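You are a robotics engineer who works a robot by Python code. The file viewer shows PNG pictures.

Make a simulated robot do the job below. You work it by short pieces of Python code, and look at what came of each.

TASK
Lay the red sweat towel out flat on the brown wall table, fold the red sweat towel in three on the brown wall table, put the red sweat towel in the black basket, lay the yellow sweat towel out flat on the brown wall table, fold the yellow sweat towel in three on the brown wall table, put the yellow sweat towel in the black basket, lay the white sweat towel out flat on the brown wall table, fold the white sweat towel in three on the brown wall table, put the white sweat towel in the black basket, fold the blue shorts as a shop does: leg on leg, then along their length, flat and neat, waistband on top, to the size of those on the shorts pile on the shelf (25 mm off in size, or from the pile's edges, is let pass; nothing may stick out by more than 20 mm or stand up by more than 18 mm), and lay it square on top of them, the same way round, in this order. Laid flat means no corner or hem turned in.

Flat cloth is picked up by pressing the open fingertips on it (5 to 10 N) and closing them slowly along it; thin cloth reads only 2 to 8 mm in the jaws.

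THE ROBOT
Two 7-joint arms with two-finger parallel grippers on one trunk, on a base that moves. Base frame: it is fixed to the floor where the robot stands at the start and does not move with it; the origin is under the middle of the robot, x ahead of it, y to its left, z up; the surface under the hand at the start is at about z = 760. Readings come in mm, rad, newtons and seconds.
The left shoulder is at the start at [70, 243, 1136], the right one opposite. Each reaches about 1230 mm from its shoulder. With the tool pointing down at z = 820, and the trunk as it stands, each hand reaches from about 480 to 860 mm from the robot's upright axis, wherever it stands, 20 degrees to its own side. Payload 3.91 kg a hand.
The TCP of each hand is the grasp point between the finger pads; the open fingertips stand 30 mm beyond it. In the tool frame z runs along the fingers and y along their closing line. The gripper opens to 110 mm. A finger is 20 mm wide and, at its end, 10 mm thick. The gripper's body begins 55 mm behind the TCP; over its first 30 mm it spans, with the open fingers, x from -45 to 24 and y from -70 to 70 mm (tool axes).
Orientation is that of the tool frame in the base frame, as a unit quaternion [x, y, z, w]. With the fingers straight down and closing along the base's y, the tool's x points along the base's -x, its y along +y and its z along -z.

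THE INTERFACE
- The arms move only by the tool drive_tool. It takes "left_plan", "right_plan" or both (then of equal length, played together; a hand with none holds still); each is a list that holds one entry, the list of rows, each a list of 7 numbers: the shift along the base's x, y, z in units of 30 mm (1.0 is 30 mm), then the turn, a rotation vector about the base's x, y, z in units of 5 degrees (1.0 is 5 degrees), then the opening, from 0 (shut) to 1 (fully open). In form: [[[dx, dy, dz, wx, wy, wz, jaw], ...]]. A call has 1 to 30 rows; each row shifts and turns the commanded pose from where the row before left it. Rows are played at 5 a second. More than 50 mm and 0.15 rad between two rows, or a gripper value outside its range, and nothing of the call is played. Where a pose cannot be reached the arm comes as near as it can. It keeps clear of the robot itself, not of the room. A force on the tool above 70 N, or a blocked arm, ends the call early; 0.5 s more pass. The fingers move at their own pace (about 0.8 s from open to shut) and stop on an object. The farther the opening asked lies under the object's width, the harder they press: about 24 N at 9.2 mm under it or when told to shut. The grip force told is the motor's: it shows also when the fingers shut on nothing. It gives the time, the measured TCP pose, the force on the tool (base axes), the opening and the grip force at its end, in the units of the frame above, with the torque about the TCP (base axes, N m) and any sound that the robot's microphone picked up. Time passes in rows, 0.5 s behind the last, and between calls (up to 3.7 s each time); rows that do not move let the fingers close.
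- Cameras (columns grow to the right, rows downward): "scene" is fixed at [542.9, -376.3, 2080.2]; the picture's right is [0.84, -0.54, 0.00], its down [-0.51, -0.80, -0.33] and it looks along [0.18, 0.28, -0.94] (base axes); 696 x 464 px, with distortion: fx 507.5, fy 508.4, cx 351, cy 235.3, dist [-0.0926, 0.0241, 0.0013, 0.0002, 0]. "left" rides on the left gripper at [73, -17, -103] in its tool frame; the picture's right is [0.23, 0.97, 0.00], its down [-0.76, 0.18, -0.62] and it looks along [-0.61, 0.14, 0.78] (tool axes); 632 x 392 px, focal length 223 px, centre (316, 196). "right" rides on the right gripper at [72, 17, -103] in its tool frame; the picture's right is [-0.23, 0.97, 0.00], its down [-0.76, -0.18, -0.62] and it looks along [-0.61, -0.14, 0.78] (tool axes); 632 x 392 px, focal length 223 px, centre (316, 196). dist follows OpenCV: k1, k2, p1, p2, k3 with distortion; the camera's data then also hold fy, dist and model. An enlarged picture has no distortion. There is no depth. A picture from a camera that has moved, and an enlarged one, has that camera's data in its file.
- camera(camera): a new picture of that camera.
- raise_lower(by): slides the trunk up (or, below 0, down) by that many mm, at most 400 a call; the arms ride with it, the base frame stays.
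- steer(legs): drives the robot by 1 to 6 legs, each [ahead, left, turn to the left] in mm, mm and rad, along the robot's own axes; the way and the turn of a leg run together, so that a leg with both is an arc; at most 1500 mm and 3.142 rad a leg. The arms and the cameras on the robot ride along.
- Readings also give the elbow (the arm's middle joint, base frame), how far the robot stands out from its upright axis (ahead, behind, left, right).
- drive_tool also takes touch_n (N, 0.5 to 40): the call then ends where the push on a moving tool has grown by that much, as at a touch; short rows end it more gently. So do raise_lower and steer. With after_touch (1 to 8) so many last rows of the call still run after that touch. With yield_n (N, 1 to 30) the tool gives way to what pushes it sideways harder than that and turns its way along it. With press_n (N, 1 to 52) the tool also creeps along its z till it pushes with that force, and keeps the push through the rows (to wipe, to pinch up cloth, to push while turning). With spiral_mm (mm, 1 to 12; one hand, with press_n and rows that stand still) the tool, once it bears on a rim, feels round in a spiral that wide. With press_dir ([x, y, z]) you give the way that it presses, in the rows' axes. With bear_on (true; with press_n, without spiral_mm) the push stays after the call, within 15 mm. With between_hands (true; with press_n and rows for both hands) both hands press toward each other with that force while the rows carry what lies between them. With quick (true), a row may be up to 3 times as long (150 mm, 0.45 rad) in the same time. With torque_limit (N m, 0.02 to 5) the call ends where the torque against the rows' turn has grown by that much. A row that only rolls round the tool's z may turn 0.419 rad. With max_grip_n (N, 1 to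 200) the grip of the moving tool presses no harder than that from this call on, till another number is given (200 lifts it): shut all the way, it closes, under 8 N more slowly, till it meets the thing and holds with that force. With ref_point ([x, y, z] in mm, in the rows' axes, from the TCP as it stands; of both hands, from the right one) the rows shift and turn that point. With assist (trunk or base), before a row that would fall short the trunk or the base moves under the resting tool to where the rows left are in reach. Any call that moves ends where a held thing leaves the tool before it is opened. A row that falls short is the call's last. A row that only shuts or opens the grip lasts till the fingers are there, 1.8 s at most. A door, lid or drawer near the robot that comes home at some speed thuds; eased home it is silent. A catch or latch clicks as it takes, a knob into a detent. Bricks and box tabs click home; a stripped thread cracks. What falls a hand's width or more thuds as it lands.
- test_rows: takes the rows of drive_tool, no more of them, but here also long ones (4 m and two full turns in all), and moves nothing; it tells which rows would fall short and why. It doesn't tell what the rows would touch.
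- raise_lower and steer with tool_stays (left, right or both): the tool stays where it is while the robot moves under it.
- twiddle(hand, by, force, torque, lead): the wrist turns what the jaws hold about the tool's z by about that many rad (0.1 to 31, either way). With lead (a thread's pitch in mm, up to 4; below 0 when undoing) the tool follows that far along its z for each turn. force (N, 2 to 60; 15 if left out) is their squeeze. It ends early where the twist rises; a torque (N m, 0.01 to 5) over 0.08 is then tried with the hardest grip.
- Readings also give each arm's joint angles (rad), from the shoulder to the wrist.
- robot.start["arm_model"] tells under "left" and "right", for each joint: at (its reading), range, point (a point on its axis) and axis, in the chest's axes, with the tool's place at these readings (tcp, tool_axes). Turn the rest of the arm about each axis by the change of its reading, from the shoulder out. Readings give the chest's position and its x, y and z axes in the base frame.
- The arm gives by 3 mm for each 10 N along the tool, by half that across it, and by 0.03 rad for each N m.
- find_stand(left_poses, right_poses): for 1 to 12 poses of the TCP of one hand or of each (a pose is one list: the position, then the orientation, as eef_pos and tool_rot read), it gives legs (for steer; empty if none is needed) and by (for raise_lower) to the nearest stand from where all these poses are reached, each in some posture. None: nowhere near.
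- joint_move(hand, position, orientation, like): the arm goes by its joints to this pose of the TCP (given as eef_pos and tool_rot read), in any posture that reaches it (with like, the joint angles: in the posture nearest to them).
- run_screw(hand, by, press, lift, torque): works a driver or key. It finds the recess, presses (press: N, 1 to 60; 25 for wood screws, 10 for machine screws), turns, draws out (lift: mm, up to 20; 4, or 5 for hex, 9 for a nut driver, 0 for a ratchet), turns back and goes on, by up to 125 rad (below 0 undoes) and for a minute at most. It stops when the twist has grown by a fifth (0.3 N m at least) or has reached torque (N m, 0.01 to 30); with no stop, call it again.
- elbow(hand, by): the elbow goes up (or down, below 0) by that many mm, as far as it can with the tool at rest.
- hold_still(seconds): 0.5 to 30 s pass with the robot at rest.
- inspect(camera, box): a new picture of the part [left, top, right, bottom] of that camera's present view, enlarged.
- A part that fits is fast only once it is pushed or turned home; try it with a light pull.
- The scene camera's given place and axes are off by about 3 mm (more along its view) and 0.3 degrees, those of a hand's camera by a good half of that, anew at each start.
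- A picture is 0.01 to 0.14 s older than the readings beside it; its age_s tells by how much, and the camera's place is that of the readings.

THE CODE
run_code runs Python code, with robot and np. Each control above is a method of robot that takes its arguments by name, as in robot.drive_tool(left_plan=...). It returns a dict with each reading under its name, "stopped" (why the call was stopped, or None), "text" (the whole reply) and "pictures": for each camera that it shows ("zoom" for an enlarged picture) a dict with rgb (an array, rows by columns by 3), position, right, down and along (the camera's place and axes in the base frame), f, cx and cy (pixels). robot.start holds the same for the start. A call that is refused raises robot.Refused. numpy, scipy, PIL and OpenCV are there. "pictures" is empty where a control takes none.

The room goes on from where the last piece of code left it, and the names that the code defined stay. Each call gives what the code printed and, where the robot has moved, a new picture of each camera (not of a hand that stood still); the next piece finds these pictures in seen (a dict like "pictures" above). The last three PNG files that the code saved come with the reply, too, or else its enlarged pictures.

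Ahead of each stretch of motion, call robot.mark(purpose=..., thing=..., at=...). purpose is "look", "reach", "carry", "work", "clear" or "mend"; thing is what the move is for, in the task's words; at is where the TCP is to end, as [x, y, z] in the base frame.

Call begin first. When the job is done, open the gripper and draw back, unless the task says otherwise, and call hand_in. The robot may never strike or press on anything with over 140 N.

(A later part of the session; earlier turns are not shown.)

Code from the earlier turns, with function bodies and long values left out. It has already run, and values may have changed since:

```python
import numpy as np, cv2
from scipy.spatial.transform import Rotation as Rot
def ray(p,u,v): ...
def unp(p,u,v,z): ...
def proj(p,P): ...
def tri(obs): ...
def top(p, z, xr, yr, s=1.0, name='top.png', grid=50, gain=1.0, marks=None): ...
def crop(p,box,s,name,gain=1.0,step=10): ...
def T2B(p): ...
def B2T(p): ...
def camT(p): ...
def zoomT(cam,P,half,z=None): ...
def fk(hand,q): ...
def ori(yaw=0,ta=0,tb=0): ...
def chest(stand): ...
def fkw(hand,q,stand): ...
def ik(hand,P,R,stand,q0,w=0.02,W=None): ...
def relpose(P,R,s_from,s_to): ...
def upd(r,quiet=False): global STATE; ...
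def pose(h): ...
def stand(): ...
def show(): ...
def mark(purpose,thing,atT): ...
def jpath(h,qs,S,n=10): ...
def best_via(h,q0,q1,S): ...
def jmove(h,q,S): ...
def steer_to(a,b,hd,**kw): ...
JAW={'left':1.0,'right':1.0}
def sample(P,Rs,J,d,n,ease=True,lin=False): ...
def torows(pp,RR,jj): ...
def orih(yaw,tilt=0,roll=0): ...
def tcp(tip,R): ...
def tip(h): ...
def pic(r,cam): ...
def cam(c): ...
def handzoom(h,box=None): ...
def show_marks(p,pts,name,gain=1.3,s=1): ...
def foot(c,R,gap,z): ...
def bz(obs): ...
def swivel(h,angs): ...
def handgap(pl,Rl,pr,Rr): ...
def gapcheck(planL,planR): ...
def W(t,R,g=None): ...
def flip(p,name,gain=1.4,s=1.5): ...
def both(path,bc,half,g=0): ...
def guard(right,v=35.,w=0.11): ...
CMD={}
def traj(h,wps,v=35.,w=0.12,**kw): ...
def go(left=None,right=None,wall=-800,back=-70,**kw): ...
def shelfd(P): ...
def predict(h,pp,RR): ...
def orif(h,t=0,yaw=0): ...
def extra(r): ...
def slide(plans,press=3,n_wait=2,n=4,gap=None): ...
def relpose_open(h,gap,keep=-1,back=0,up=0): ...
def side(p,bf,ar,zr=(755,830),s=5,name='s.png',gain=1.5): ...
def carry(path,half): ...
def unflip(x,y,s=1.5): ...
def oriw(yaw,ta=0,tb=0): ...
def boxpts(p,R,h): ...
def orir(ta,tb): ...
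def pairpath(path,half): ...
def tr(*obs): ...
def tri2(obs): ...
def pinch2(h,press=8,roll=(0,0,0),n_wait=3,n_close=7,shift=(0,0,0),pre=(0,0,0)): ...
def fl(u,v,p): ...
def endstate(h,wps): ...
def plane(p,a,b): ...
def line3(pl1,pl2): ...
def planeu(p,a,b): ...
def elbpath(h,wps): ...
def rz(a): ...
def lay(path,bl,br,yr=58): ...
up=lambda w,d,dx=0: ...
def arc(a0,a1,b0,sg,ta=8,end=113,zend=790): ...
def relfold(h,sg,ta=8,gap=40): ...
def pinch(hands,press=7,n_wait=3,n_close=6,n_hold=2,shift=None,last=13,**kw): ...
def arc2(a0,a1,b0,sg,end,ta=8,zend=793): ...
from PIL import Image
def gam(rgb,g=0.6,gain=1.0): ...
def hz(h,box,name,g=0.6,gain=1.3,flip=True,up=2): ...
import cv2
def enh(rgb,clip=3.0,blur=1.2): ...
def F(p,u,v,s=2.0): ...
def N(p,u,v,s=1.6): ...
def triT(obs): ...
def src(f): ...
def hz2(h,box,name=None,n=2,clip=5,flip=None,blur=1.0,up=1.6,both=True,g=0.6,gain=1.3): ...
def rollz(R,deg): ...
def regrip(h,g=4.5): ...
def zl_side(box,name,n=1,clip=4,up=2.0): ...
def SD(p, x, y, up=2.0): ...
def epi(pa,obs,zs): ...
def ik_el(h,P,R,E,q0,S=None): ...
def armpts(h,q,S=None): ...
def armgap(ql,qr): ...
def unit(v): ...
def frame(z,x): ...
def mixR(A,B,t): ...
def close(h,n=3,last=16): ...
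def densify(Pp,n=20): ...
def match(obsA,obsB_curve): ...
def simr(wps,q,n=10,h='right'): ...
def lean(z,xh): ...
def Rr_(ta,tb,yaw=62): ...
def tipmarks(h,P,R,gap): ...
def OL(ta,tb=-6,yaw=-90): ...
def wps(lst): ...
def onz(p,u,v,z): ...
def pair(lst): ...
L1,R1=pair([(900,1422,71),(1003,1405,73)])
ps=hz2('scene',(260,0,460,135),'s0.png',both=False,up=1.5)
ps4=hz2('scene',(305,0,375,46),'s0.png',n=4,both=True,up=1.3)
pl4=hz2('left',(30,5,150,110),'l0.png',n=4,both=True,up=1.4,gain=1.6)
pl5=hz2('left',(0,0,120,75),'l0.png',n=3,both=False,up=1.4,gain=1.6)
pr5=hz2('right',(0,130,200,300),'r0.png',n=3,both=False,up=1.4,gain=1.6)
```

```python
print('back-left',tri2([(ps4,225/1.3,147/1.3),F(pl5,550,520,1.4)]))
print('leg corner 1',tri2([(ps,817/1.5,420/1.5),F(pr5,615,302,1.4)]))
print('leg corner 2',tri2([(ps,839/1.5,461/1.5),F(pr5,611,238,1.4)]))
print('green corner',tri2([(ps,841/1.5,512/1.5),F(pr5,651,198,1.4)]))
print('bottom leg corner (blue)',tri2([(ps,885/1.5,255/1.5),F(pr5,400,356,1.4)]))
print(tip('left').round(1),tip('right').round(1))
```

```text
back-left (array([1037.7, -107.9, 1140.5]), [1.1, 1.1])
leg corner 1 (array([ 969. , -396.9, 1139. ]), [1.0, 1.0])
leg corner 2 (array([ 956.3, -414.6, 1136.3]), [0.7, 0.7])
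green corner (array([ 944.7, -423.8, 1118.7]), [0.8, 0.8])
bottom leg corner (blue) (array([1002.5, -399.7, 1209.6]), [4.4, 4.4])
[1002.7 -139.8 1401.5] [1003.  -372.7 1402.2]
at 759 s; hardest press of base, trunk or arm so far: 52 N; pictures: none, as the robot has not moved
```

```python
path=[(1009,1397,73.5),(1013,1392,74),(1013,1390,74),(999,1362,74.5),(973,1328,75),(926,1314,75.5),(882,1292,76),(848,1257,76.5),(820,1217,77),(800,1184,77.5),(791,1167,78),(788,1160,78),(788,1160,78),(788,1160,78)]
def rows_from(h,poses,jaw=0):
    p0,R0=CMD[h] if CMD.get(h) is not None else pose(h)
    P=np.array([p0]+[p for p,R in poses]); Rs=Rot.from_matrix([R0]+[R for p,R in poses])
    return torows(P,Rs,np.full(len(P),float(jaw)))
def plan2(path,bl,br):
    out={}
    for h,b in (('left',bl),('right',br)):
        n=len(path); poses=[]
        for i,(a,z,ta) in enumerate(path):
            R=ori(-90,ta,0); poses.append((tcp((a,b,z),R),R))
        out[h]=poses
    return out
PP=plan2(path,-138.5,-371)
rows={h:rows_from(h,PP[h]) for h in PP}
for h in rows: print(np.round(rows[h],2)); print((np.linalg.norm(np.array(rows[h])[:,:3],axis=1)*30).round())
print(robot.test_rows(left_plan=[rows['left']],right_plan=[rows['right']])['text'])
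```

```text
[[ 0.15  0.14 -0.28  0.05 -0.09  0.    0.  ]
 [ 0.11  0.06 -0.18  0.05 -0.09 -0.    0.  ]
 [ 0.    0.   -0.07  0.    0.    0.    0.  ]
 [-0.41 -0.23 -0.94  0.05 -0.09  0.    0.  ]
 [-0.76 -0.42 -1.14  0.05 -0.09 -0.    0.  ]
 [-1.37 -0.76 -0.48  0.05 -0.09  0.    0.  ]
 [-1.29 -0.71 -0.74  0.05 -0.09 -0.    0.  ]
 [-0.99 -0.55 -1.18  0.05 -0.09  0.    0.  ]
 [-0.82 -0.45 -1.34  0.05 -0.09  0.    0.  ]
 [-0.59 -0.32 -1.11  0.05 -0.09  0.    0.  ]
 [-0.26 -0.15 -0.58  0.05 -0.09 -0.    0.  ]
 [-0.09 -0.05 -0.23  0.    0.    0.    0.  ]
 [ 0.    0.    0.    0.    0.    0.    0.  ]
 [ 0.    0.    0.    0.    0.    0.    0.  ]]
[10.  7.  2. 32. 43. 49. 49. 49. 49. 39. 19.  8.  0.  0.]
[[ 0.15  0.14 -0.28  0.05 -0.09  0.    0.  ]
 [ 0.11  0.06 -0.18  0.05 -0.09 -0.    0.  ]
 [ 0.    0.   -0.07  0.    0.    0.    0.  ]
 [-0.41 -0.23 -0.94  0.05 -0.09  0.    0.  ]
 [-0.76 -0.42 -1.14  0.05 -0.09 -0.    0.  ]
 [-1.37 -0.76 -0.48  0.05 -0.09  0.    0.  ]
 [-1.29 -0.71 -0.74  0.05 -0.09 -0.    0.  ]
 [-0.99 -0.55 -1.18  0.05 -0.09  0.    0.  ]
 [-0.82 -0.45 -1.34  0.05 -0.09  0.    0.  ]
 [-0.59 -0.32 -1.11  0.05 -0.09  0.    0.  ]
 [-0.26 -0.15 -0.58  0.05 -0.09 -0.    0.  ]
 [-0.09 -0.05 -0.23  0.    0.    0.    0.  ]
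 [ 0.    0.    0.    0.    0.    0.    0.  ]
 [ 0.    0.    0.    0.    0.    0.    0.  ]]
[10.  7.  2. 32. 43. 49. 49. 49. 49. 39. 19.  8.  0.  0.]
every row is in reach
at 759 s; hardest press of base, trunk or arm so far: 52 N; pictures: scene
```

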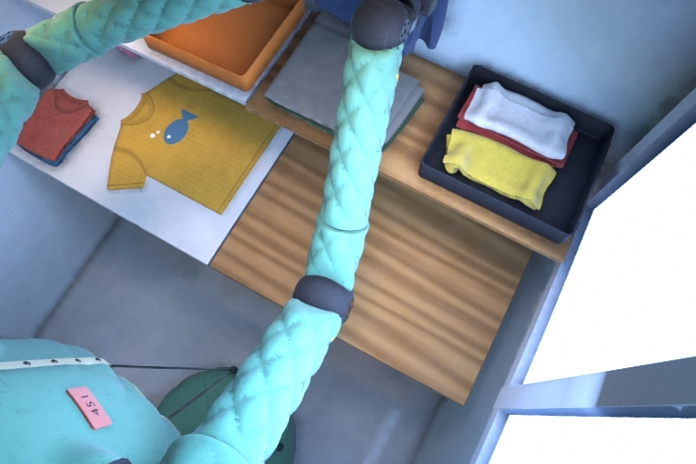

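```python
mark('carry','blue shorts',(759,-255,1166))
k=7
r=robot.drive_tool(left_plan=[rows['left'][:k]],right_plan=[rows['right'][:k]]); upd(r)
for h in PP: CMD[h]=PP[h][k-1] if not r['stopped'] else None
pl=hz2('left',(0,0,400,250),'l0.png',n=3,both=False,up=1.7)
pr=hz2('right',(0,0,400,250),'r0.png',n=3,both=False,up=1.7)
ps=hz2('scene',(260,0,460,135),'s0.png',both=False,up=1.5)
```

```text
t 762.0 stopped None stand [ -42.  -231.5   -7.5 1466.4]
  l tcp [ 850.9 -138.1 1296.8] z [ 0.97  0.   -0.24] y [0.24 0.   0.97] gap 5.6 g 14.7 F [-1.1  0.6  2.6] elb [ 446.  308. 1247.] q [ 0.96  0.78 -1.04  2.03 -0.04 -1.3  -0.32]
  r tcp [ 849.7 -370.6 1297.6] z [ 0.97  0.   -0.24] y [0.24 0.01 0.97] gap 6.4 g 18.4 F [-0.1  0.7 -0.5] elb [ 290. -461. 1012.] q [ 0.5  -0.09 -0.31  1.9  -0.18 -1.08  1.76]
at 762 s; hardest press of base, trunk or arm so far: 52 N; pictures: scene, right, left, l0.png, r0.png, s0.png
```

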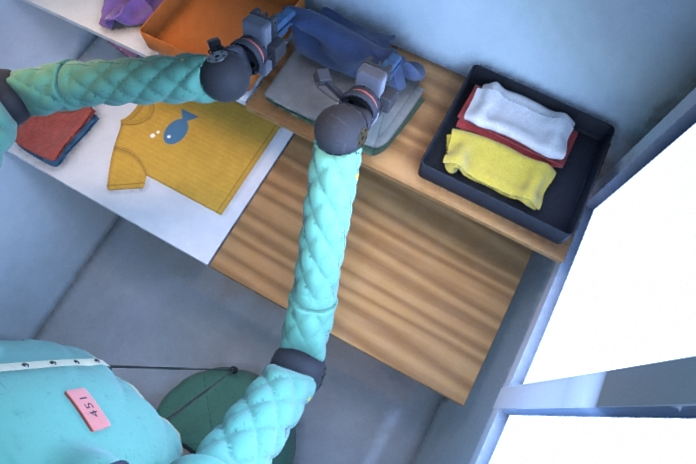

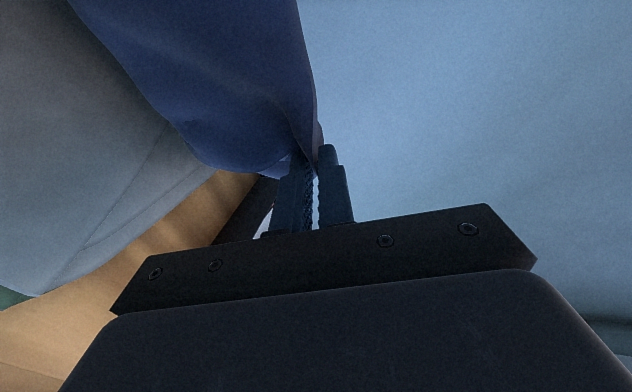

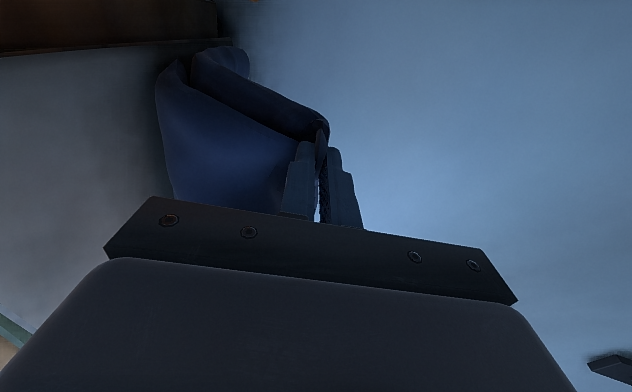

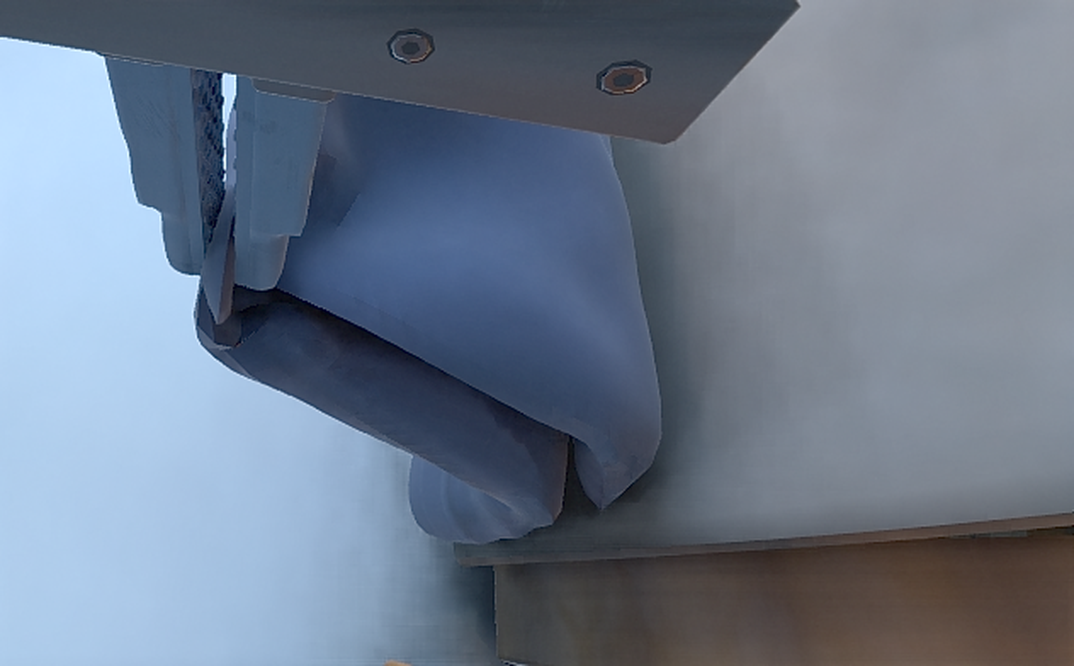

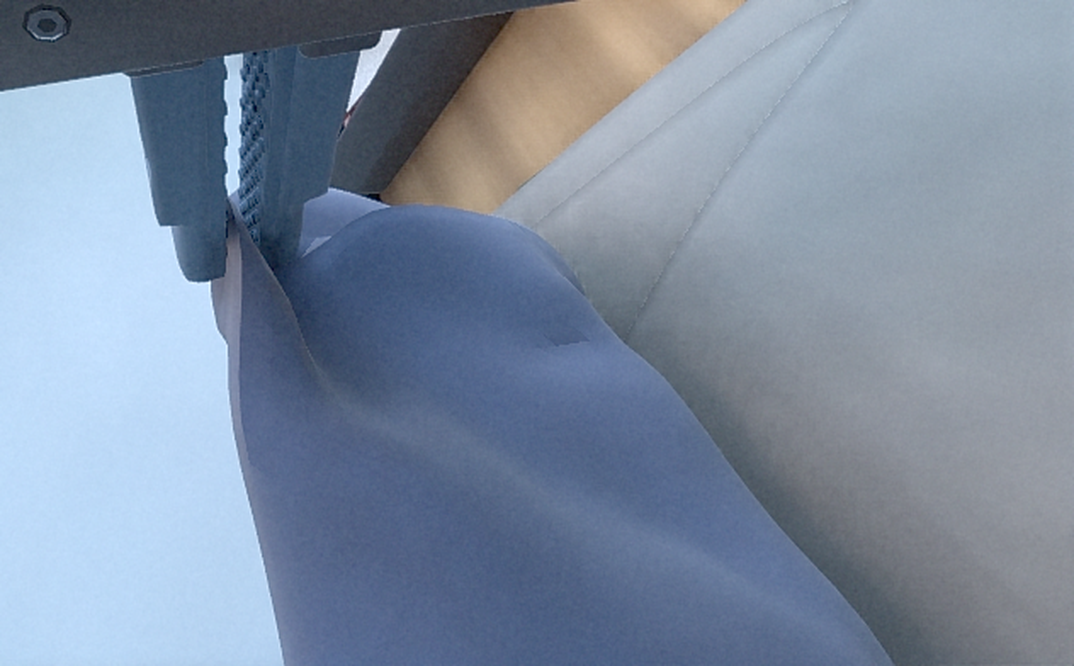

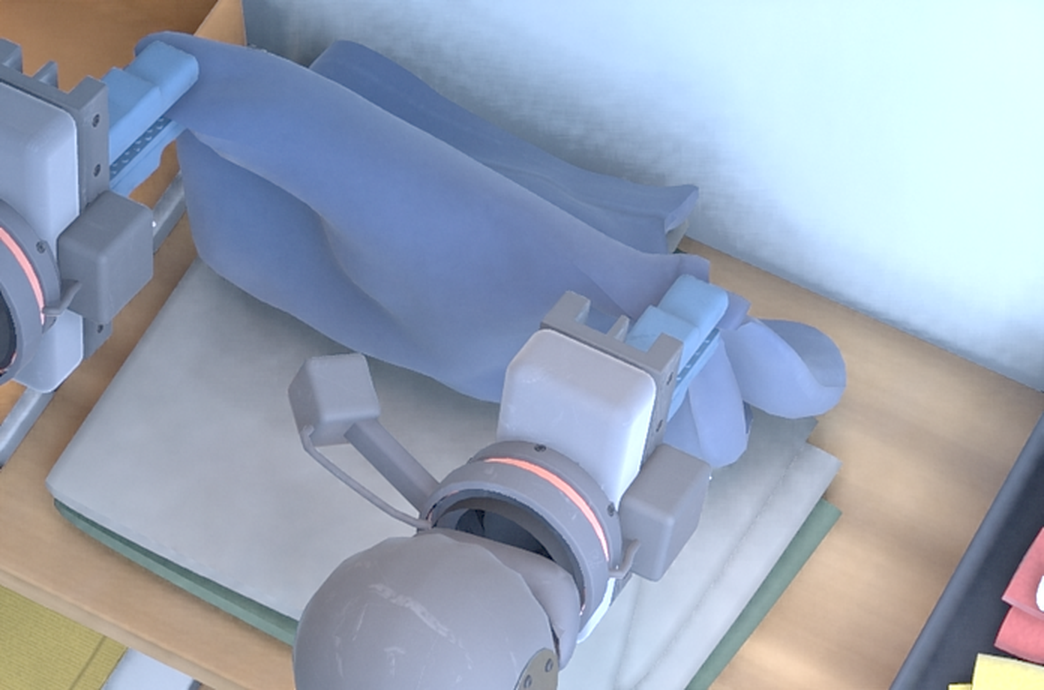

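```python
pl4=hz2('left',(140,30,270,115),'l0.png',n=6,both=True,up=1.5,gain=1.7)
ps4=hz2('scene',(375,35,440,100),'s0.png',n=4,both=True,up=1.3)
ps5=hz2('scene',(280,0,410,80),'s1.png',n=4,both=True,up=1.3)
print([onz(*F(pl,603,506,1.7),z).round() for z in (1140,1150,1160)])
print([onz(*F(pl,660,420,1.7),z).round() for z in (1140,1150,1160)])
```

```text
[array([ 940., -121., 1140.]), array([ 928., -117., 1150.]), array([ 916., -114., 1160.])]
[array([ 911., -142., 1140.]), array([ 901., -138., 1150.]), array([ 891., -133., 1160.])]
at 762 s; hardest press of base, trunk or arm so far: 52 N; pictures: l0.png, s0.png, s1.png
```

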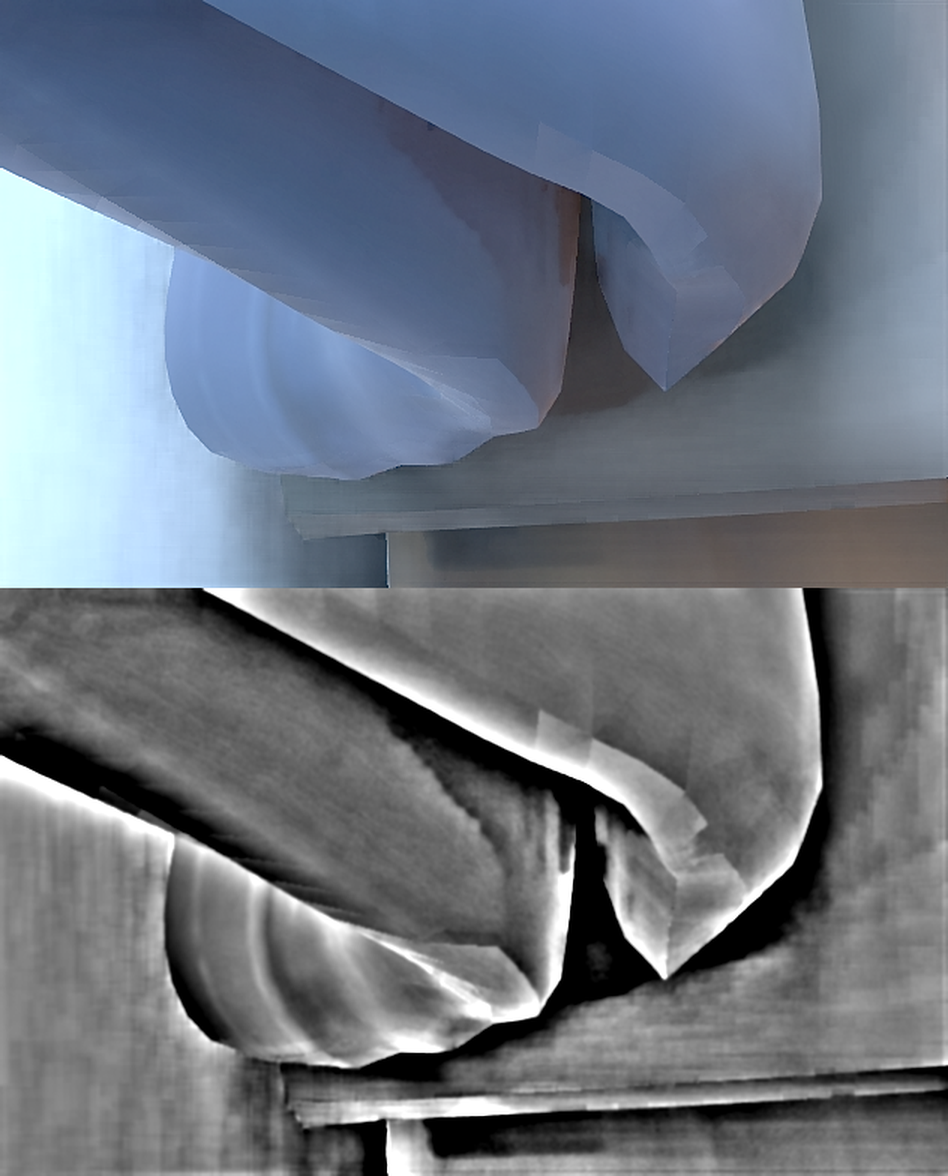

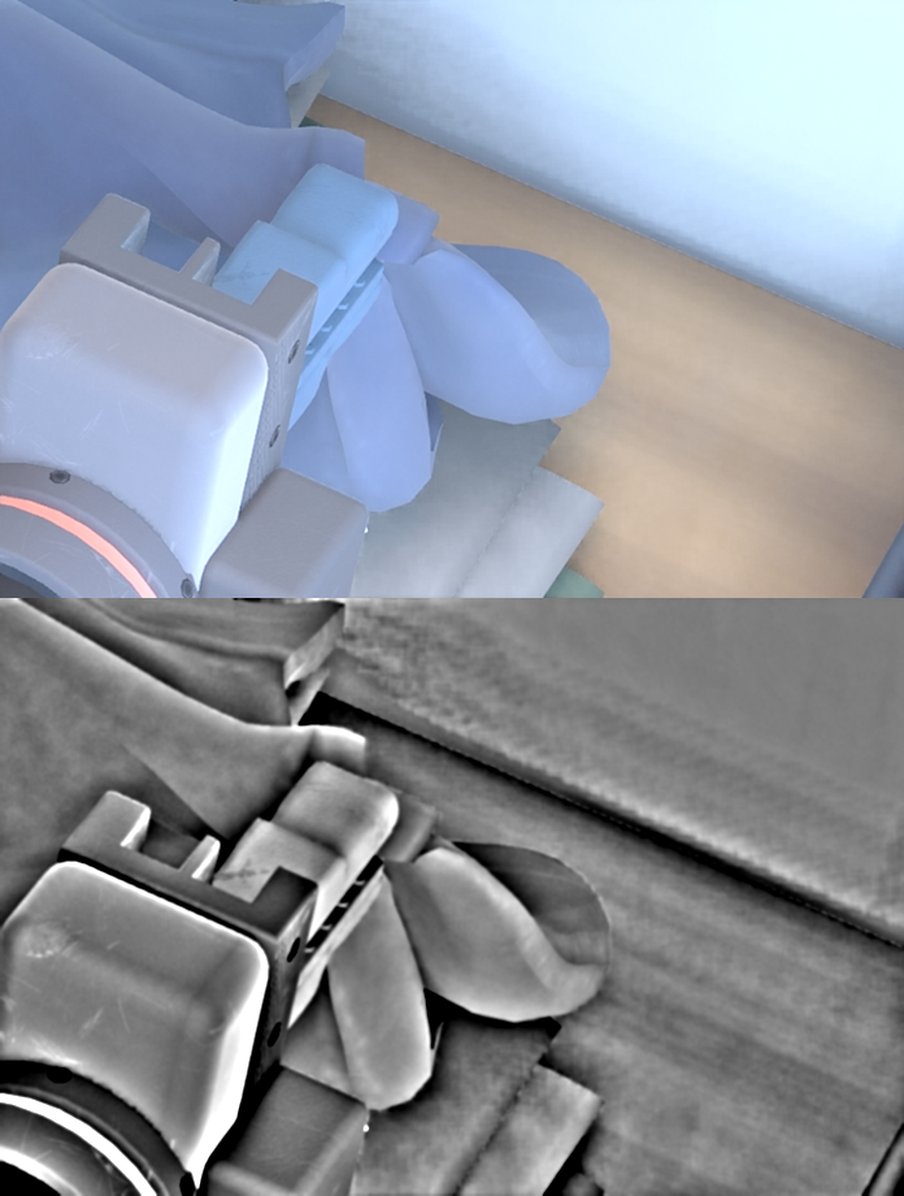

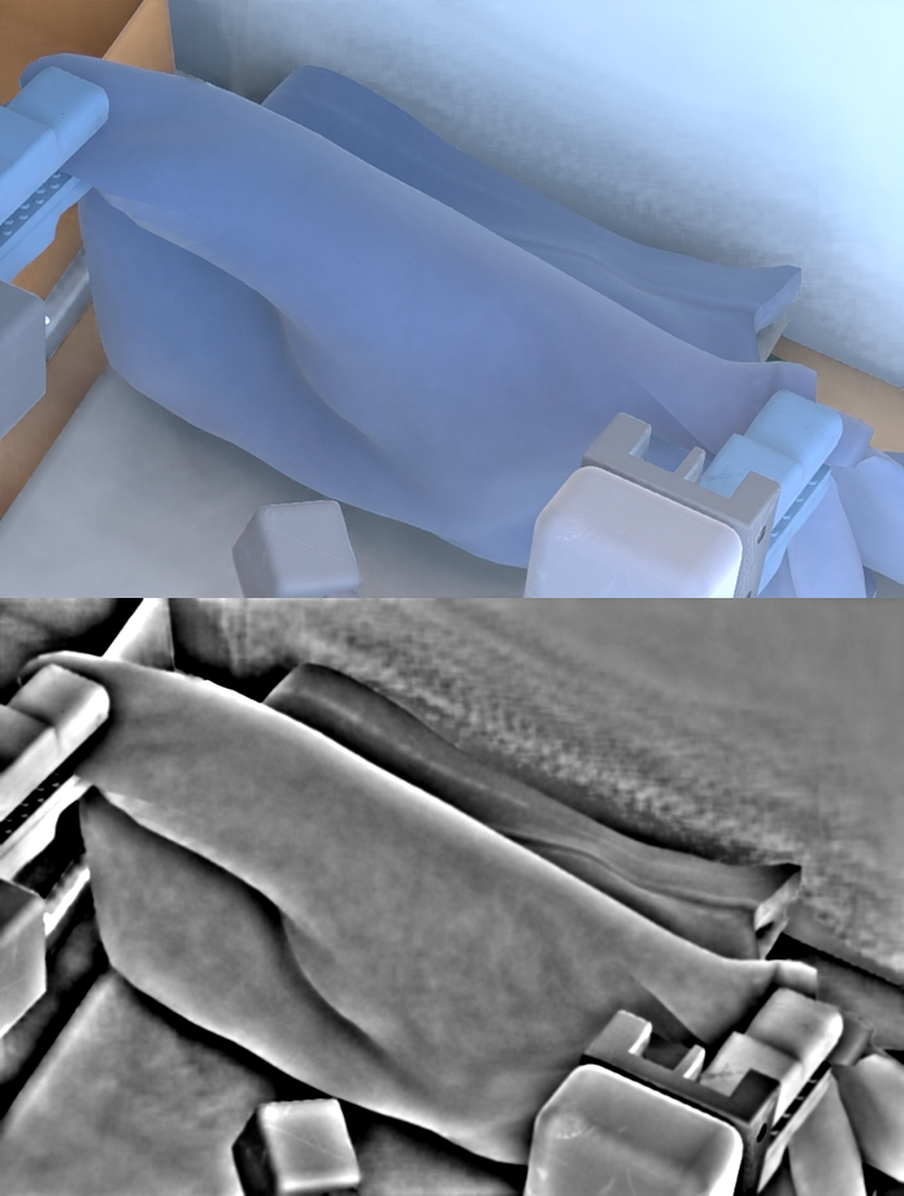

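```python
rest={h:rows_from(h,PP[h][k:]) for h in PP}
r=robot.drive_tool(left_plan=[rest['left']],right_plan=[rest['right']]); upd(r)
for h in PP: CMD[h]=PP[h][-1] if not r['stopped'] else None
pl=hz2('left',(150,0,480,220),'l0.png',n=3,both=False,up=1.7)
pr=hz2('right',(150,0,480,250),'r0.png',n=3,both=False,up=1.7)
ps=hz2('scene',(240,0,460,165),'s0.png',both=False,up=1.6)
print(tip('left').round(1),tip('right').round(1))
```

```text
t 764.4 stopped None stand [ -42.  -231.5   -7.5 1467.2]
  l tcp [ 757.8 -137.9 1163.3] z [ 0.98  0.   -0.21] y [0.21 0.   0.98] gap 5.3 g 23.5 F [-1.9  0.3  4.8] elb [ 384.  331. 1188.] q [ 0.74  0.82 -1.14  2.12 -0.34 -1.31 -0.14]
  r tcp [ 757.9 -371.  1163.6] z [ 0.98  0.   -0.21] y [0.21 0.01 0.98] gap 6.2 g 18.6 F [-0.2  0.8  0.8] elb [ 142. -468.  945.] q [ 0.2  -0.04 -0.34  2.   -0.26 -0.87  1.81]
[ 787.2 -137.8 1157.1] [ 787.2 -371.  1157.2]
at 764 s; hardest press of base, trunk or arm so far: 52 N; pictures: scene, right, left, l0.png, r0.png, s0.png
```

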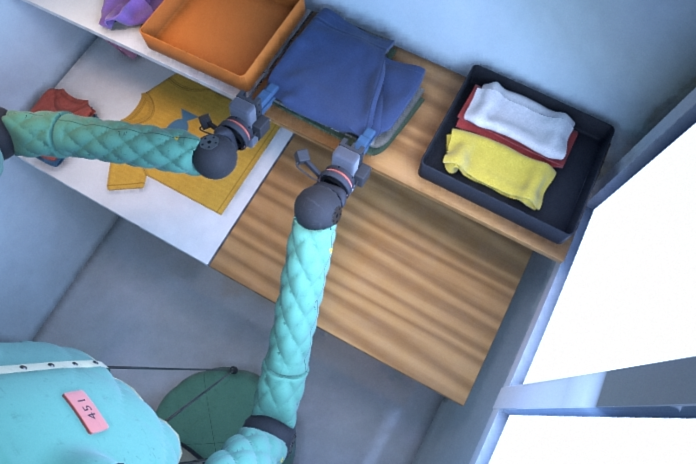

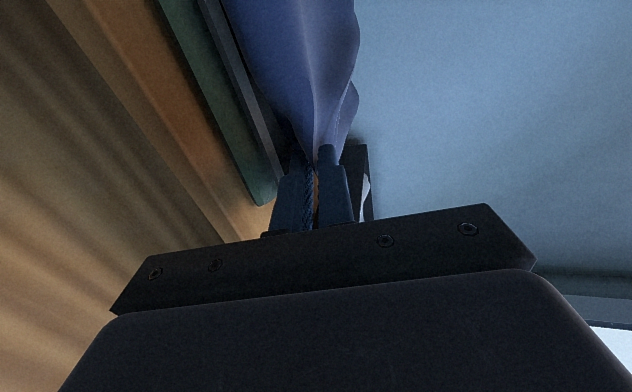

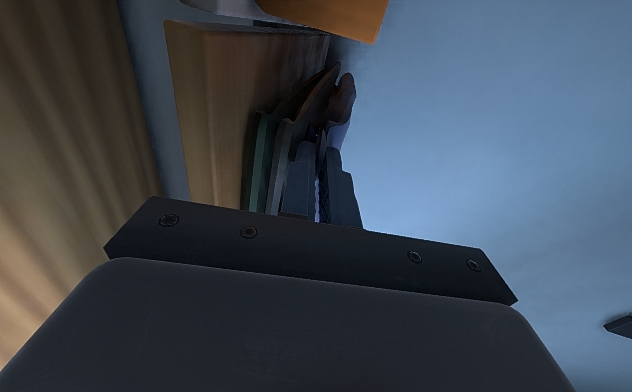

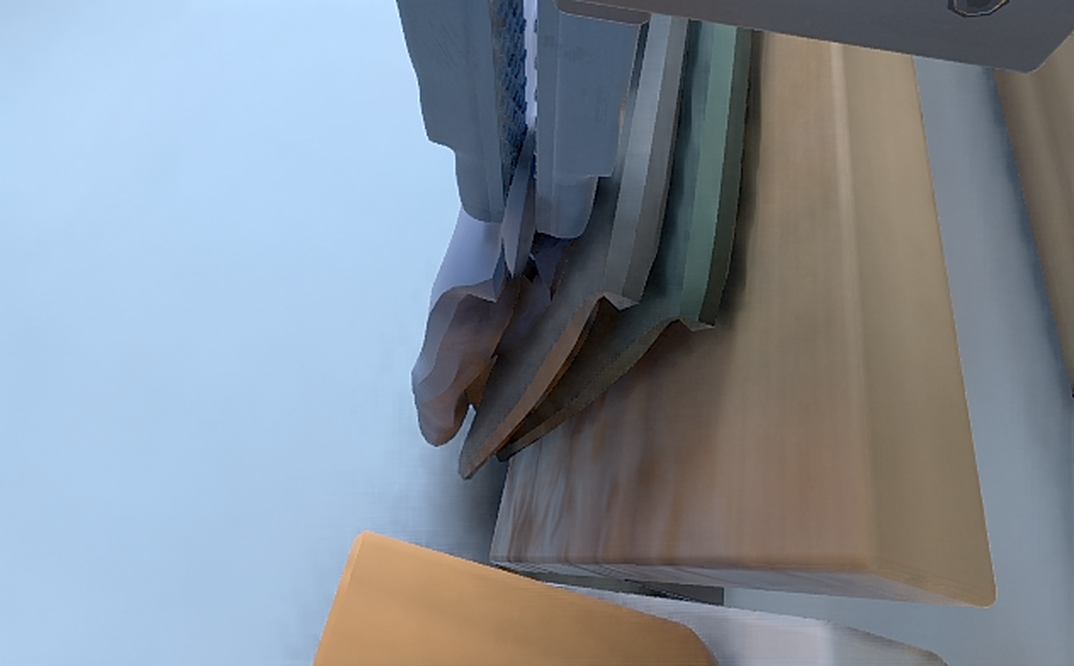

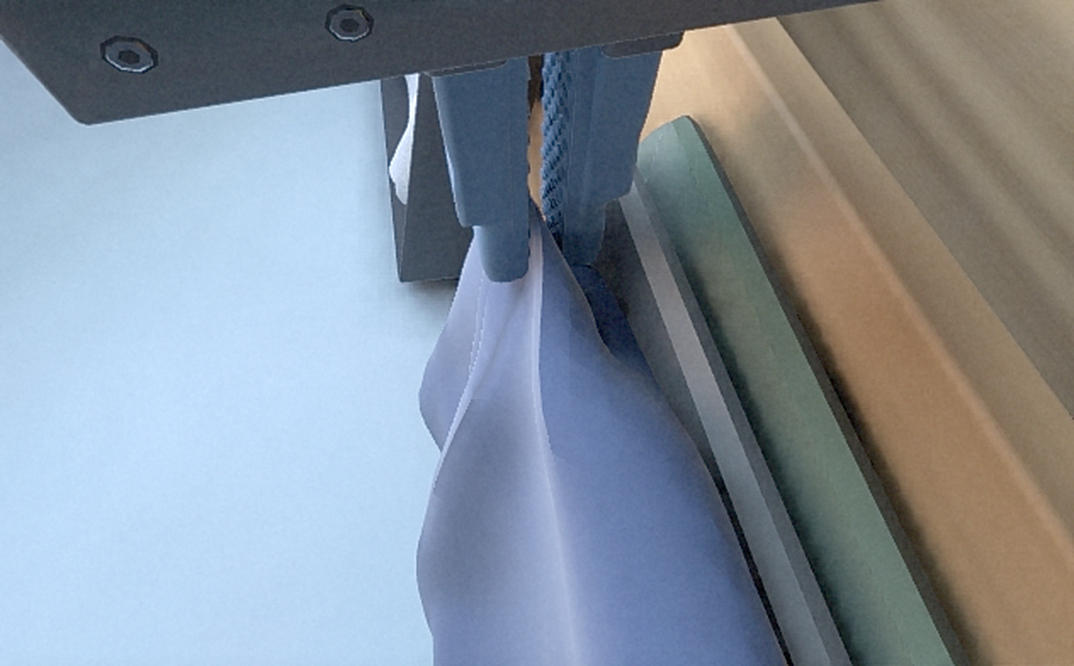

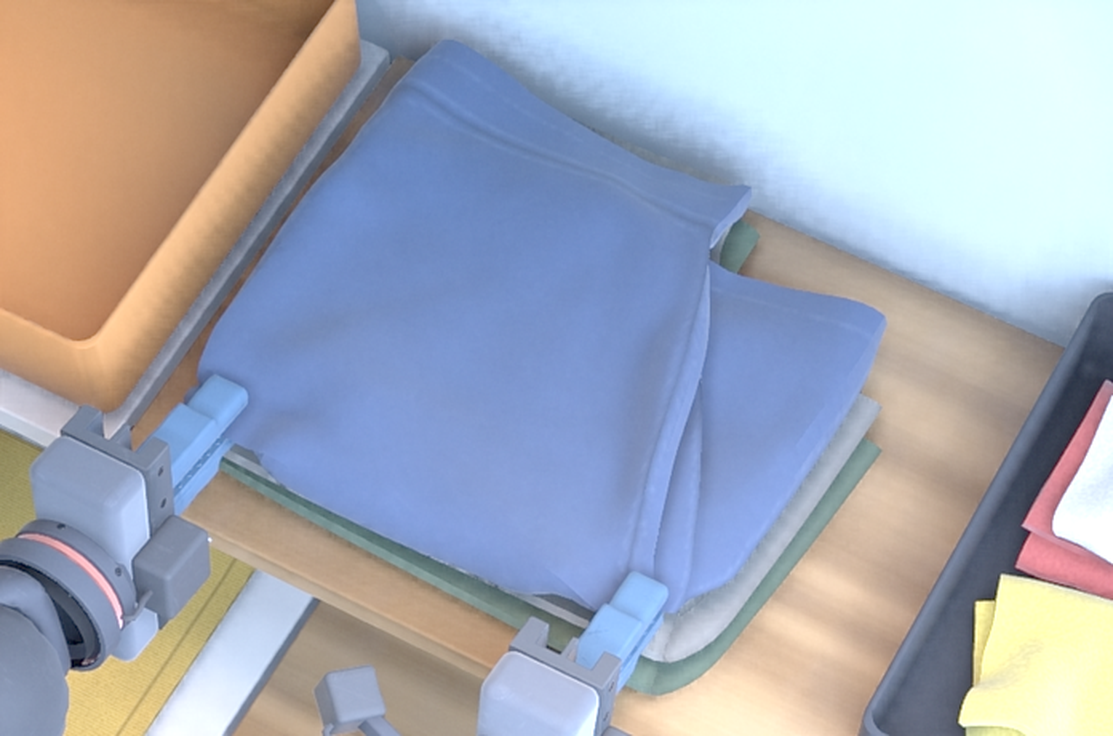

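```python
ps=hz2('scene',(255,0,435,165),None,n=3)
ps=hz2('scene',(255,0,435,165),'s0.png',n=3,both=True,up=1.4)
_=top(ps,1155,(720,1080),(-460,-70),2.6,'t1.png',grid=25,gain=1.3)
```

```text
at 764 s; hardest press of base, trunk or arm so far: 52 N; pictures: s0.png, t1.png
```

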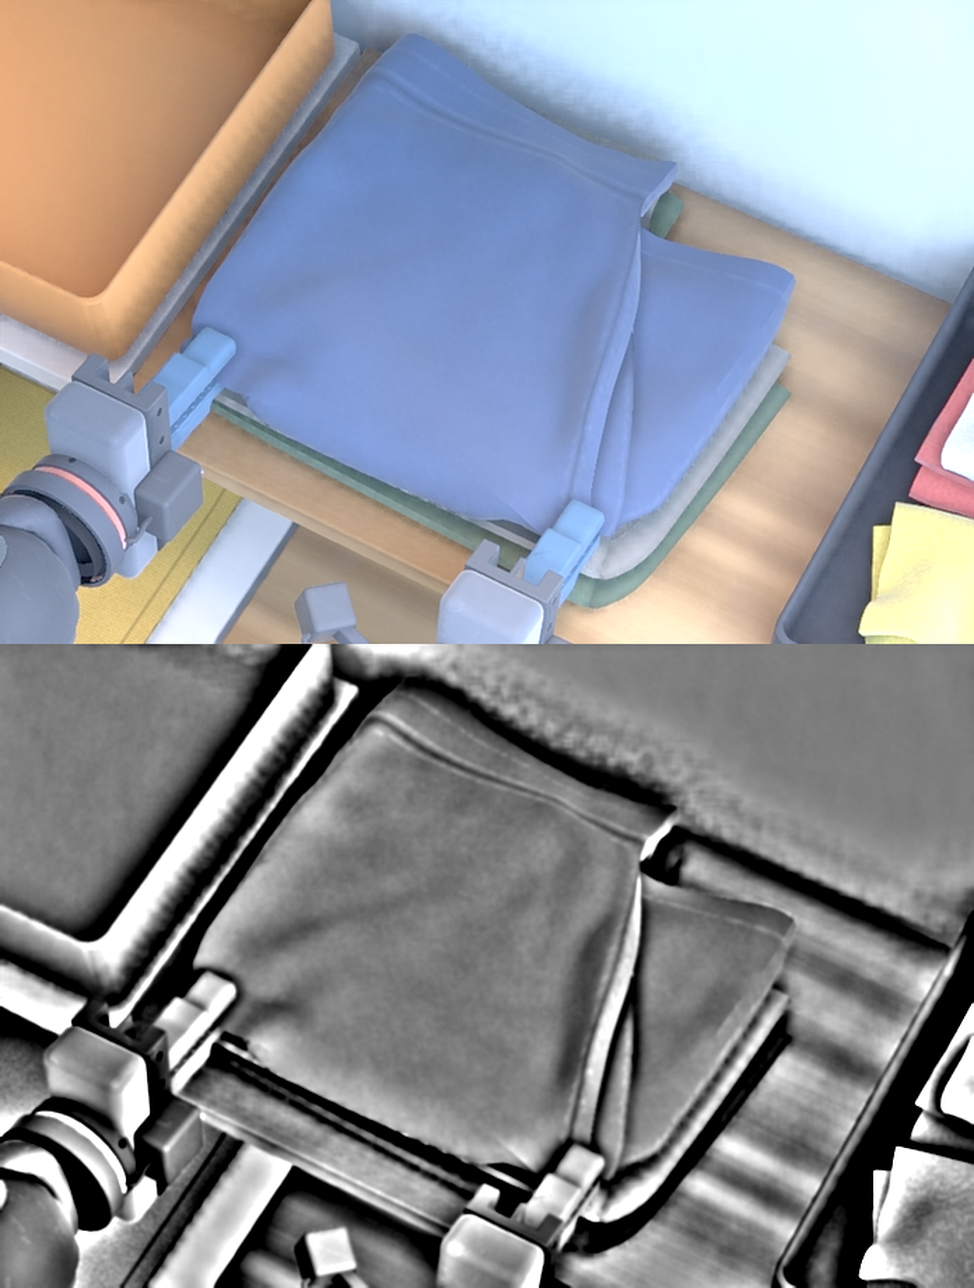

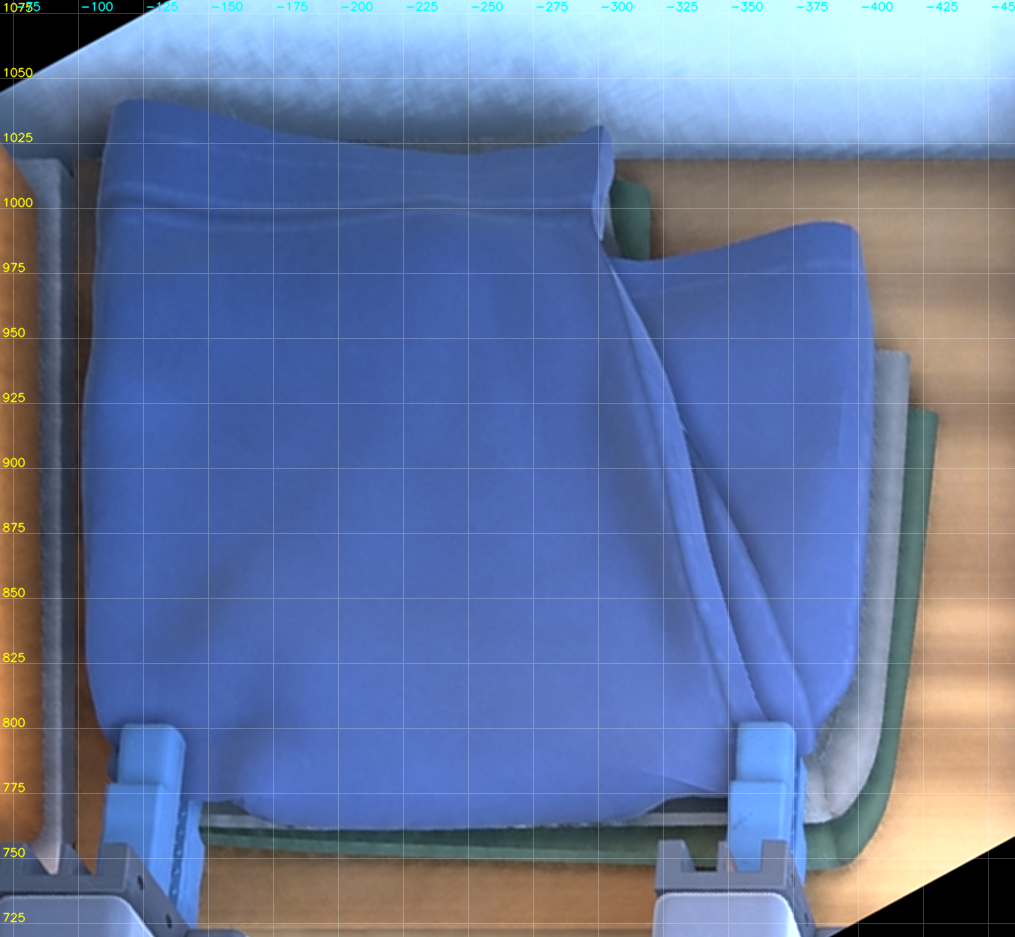

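```python
def ona(p,u,v,a):
    o,d=ray(p,u,v); return o+d*(a-o[0])/d[0]
def onb(p,u,v,b):
    o,d=ray(p,u,v); return o+d*(b-o[1])/d[1]
print(pl['position'],pr['position'])
def elev(p,a,br,zr,s=3,name='e.png',gain=1.6,g=0.65):
    bs=np.arange(br[1],br[0],-1/s); zs=np.arange(zr[1],zr[0],-1/s)
    Z,B=np.meshgrid(zs,bs,indexing='ij'); uv=proj(p,np.stack([np.full_like(Z,a),B,Z],-1)).astype(np.float32)
    im=cv2.remap(np.ascontiguousarray(gam(p['rgb'].astype(float),g,gain)),uv[...,0],uv[...,1],cv2.INTER_CUBIC)
    ov=im.copy()
    for z in range(int(np.ceil(zr[0]/10))*10,zr[1]+1,10):
        r_=int(round((zr[1]-z)*s)); cv2.line(ov,(0,r_),(im.shape[1],r_),(255,255,255),1); 
    im=cv2.addWeighted(ov,0.2,im,0.8,0)
    for z in range(int(np.ceil(zr[0]/10))*10,zr[1]+1,10): cv2.putText(im,str(z),(2,int((zr[1]-z)*s)+4),0,0.38,(255,255,0),1,cv2.LINE_AA)
    for b in range(int(np.ceil(br[0]/25))*25,br[1]+1,25): cv2.putText(im,str(b),(int((br[1]-b)*s)-12,10),0,0.38,(0,255,255),1,cv2.LINE_AA)
    if name: Image.fromarray(im).save(name)
    return im
def side(p,b,ar,zr,s=3,name='e.png',gain=1.6,g=0.65):
    as_=np.arange(ar[1],ar[0],-1/s); zs=np.arange(zr[1],zr[0],-1/s)
    Z,A=np.meshgrid(zs,as_,indexing='ij'); uv=proj(p,np.stack([A,np.full_like(Z,b),Z],-1)).astype(np.float32)
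    im=cv2.remap(np.ascontiguousarray(gam(p['rgb'].astype(float),g,gain)),uv[...,0],uv[...,1],cv2.INTER_CUBIC)
    ov=im.copy()
    for z in range(int(np.ceil(zr[0]/10))*10,zr[1]+1,10):
        r_=int(round((zr[1]-z)*s)); cv2.line(ov,(0,r_),(im.shape[1],r_),(255,255,255),1); 
    im=cv2.addWeighted(ov,0.2,im,0.8,0)
    for z in range(int(np.ceil(zr[0]/10))*10,zr[1]+1,10): cv2.putText(im,str(z),(2,int((zr[1]-z)*s)+4),0,0.38,(255,255,0),1,cv2.LINE_AA)
    for a in range(int(np.ceil(ar[0]/25))*25,ar[1]+1,25): cv2.putText(im,str(a),(int((ar[1]-a)*s)-12,10),0,0.38,(0,255,255),1,cv2.LINE_AA)
    if name: Image.fromarray(im).save(name)
    return im
pl6=hz2('left',(255,50,415,150),None,n=6)
side(pl6,-116,(750,1060),(1100,1200),3.4,'e1.png',gain=2.0)
pr6=hz2('right',(150,0,480,250),None,n=4)
e1=elev(pr6,775,(-420,-200),(1100,1210),4,None); e2=elev(pr6,1020,(-480,-150),(1100,1210),4*220/330,None)
w_=min(e1.shape[1],e2.shape[1]); Image.fromarray(np.vstack([e1[:,:w_],e2[:,:w_]])).save('e2.png')
```

```text
[ 652.82  -65.34 1167.4 ] [ 660.36 -298.74 1201.9 ]
at 764 s; hardest press of base, trunk or arm so far: 52 N; pictures: e1.png, e2.png
```

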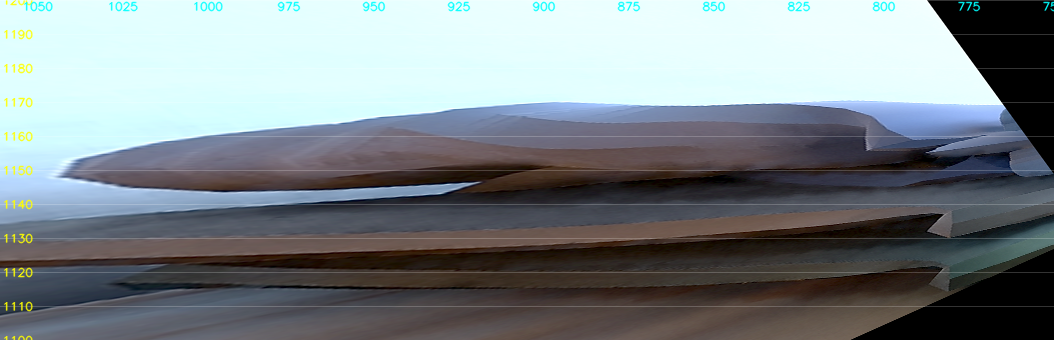

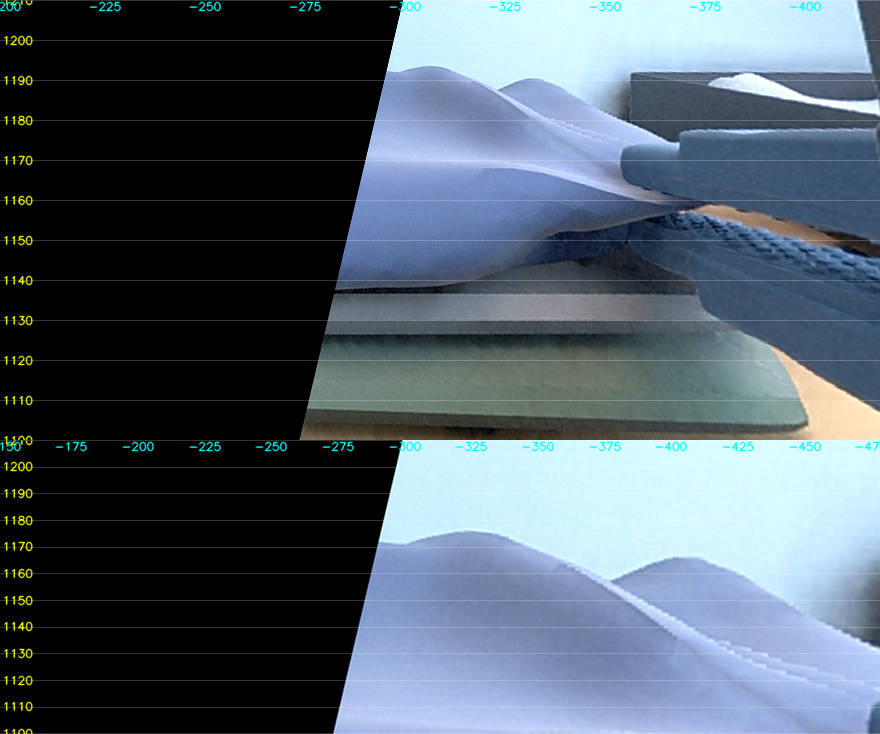

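```python
wp={}
for h in ('left','right'):
    p,R,g=relpose_open(h,20,keep=-1)
    wp[h]=[(p,R,20/110 if False else 20)]
print({h:(wp[h][0][0].round(1),CMD[h][0].round(1)) for h in wp})
```

```text
{'left': (array([ 760.3, -138.5, 1174.1]), array([ 758.7, -138.5, 1166.2])), 'right': (array([ 760.3, -371. , 1174.1]), array([ 758.7, -371. , 1166.2]))}
at 764 s; hardest press of base, trunk or arm so far: 52 N; pictures: none, as the robot has not moved
```

```python
mark('clear','blue shorts',(692,-255,1182))
rows={}
for h in ('left','right'):
    p,R,g=relpose_open(h,20,keep=-1)
    back=np.array([-1,0,0.12])
    poses=[(p,R),(p,R),(p+back*8,R),(p+back*24,R),(p+back*44,R),(p+back*60,R),(p+back*68,R)]
    rows[h]=rows_from(h,poses,20/110); wp[h]=poses[-1]
r=robot.drive_tool(left_plan=[rows['left']],right_plan=[rows['right']]); upd(r)
for h in rows: JAW[h]=20/110; CMD[h]=wp[h] if not r['stopped'] else None
ps=hz2('scene',(255,0,435,165),'s0.png',n=3,both=False,up=1.5)
pl=hz2('left',(200,20,440,240),'l0.png',n=3,both=False,up=1.7)
pr=hz2('right',(180,0,460,250),'r0.png',n=3,both=False,up=1.7)
```

```text
t 766.3 stopped None stand [ -41.9 -231.6   -7.5 1466.7]
  l tcp [ 692.6 -137.7 1178.3] z [ 0.98  0.01 -0.21] y [0.21 0.   0.98] gap 20.2 g 0.0 F [-1.1  0.6  3. ] elb [ 367.  344. 1185.] q [ 0.7   0.85 -1.15  2.26 -0.37 -1.42 -0.16]
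  r tcp [ 692.5 -371.2 1178.7] z [ 0.98 -0.   -0.21] y [0.21 0.   0.98] gap 20.2 g 0.1 F [0.1 0.3 0.1] elb [  95. -469.  934.] q [ 0.11 -0.02 -0.36  2.15 -0.28 -0.92  1.8 ]
at 766 s; hardest press of base, trunk or arm so far: 52 N; pictures: scene, right, left, s0.png, l0.png, r0.png
```

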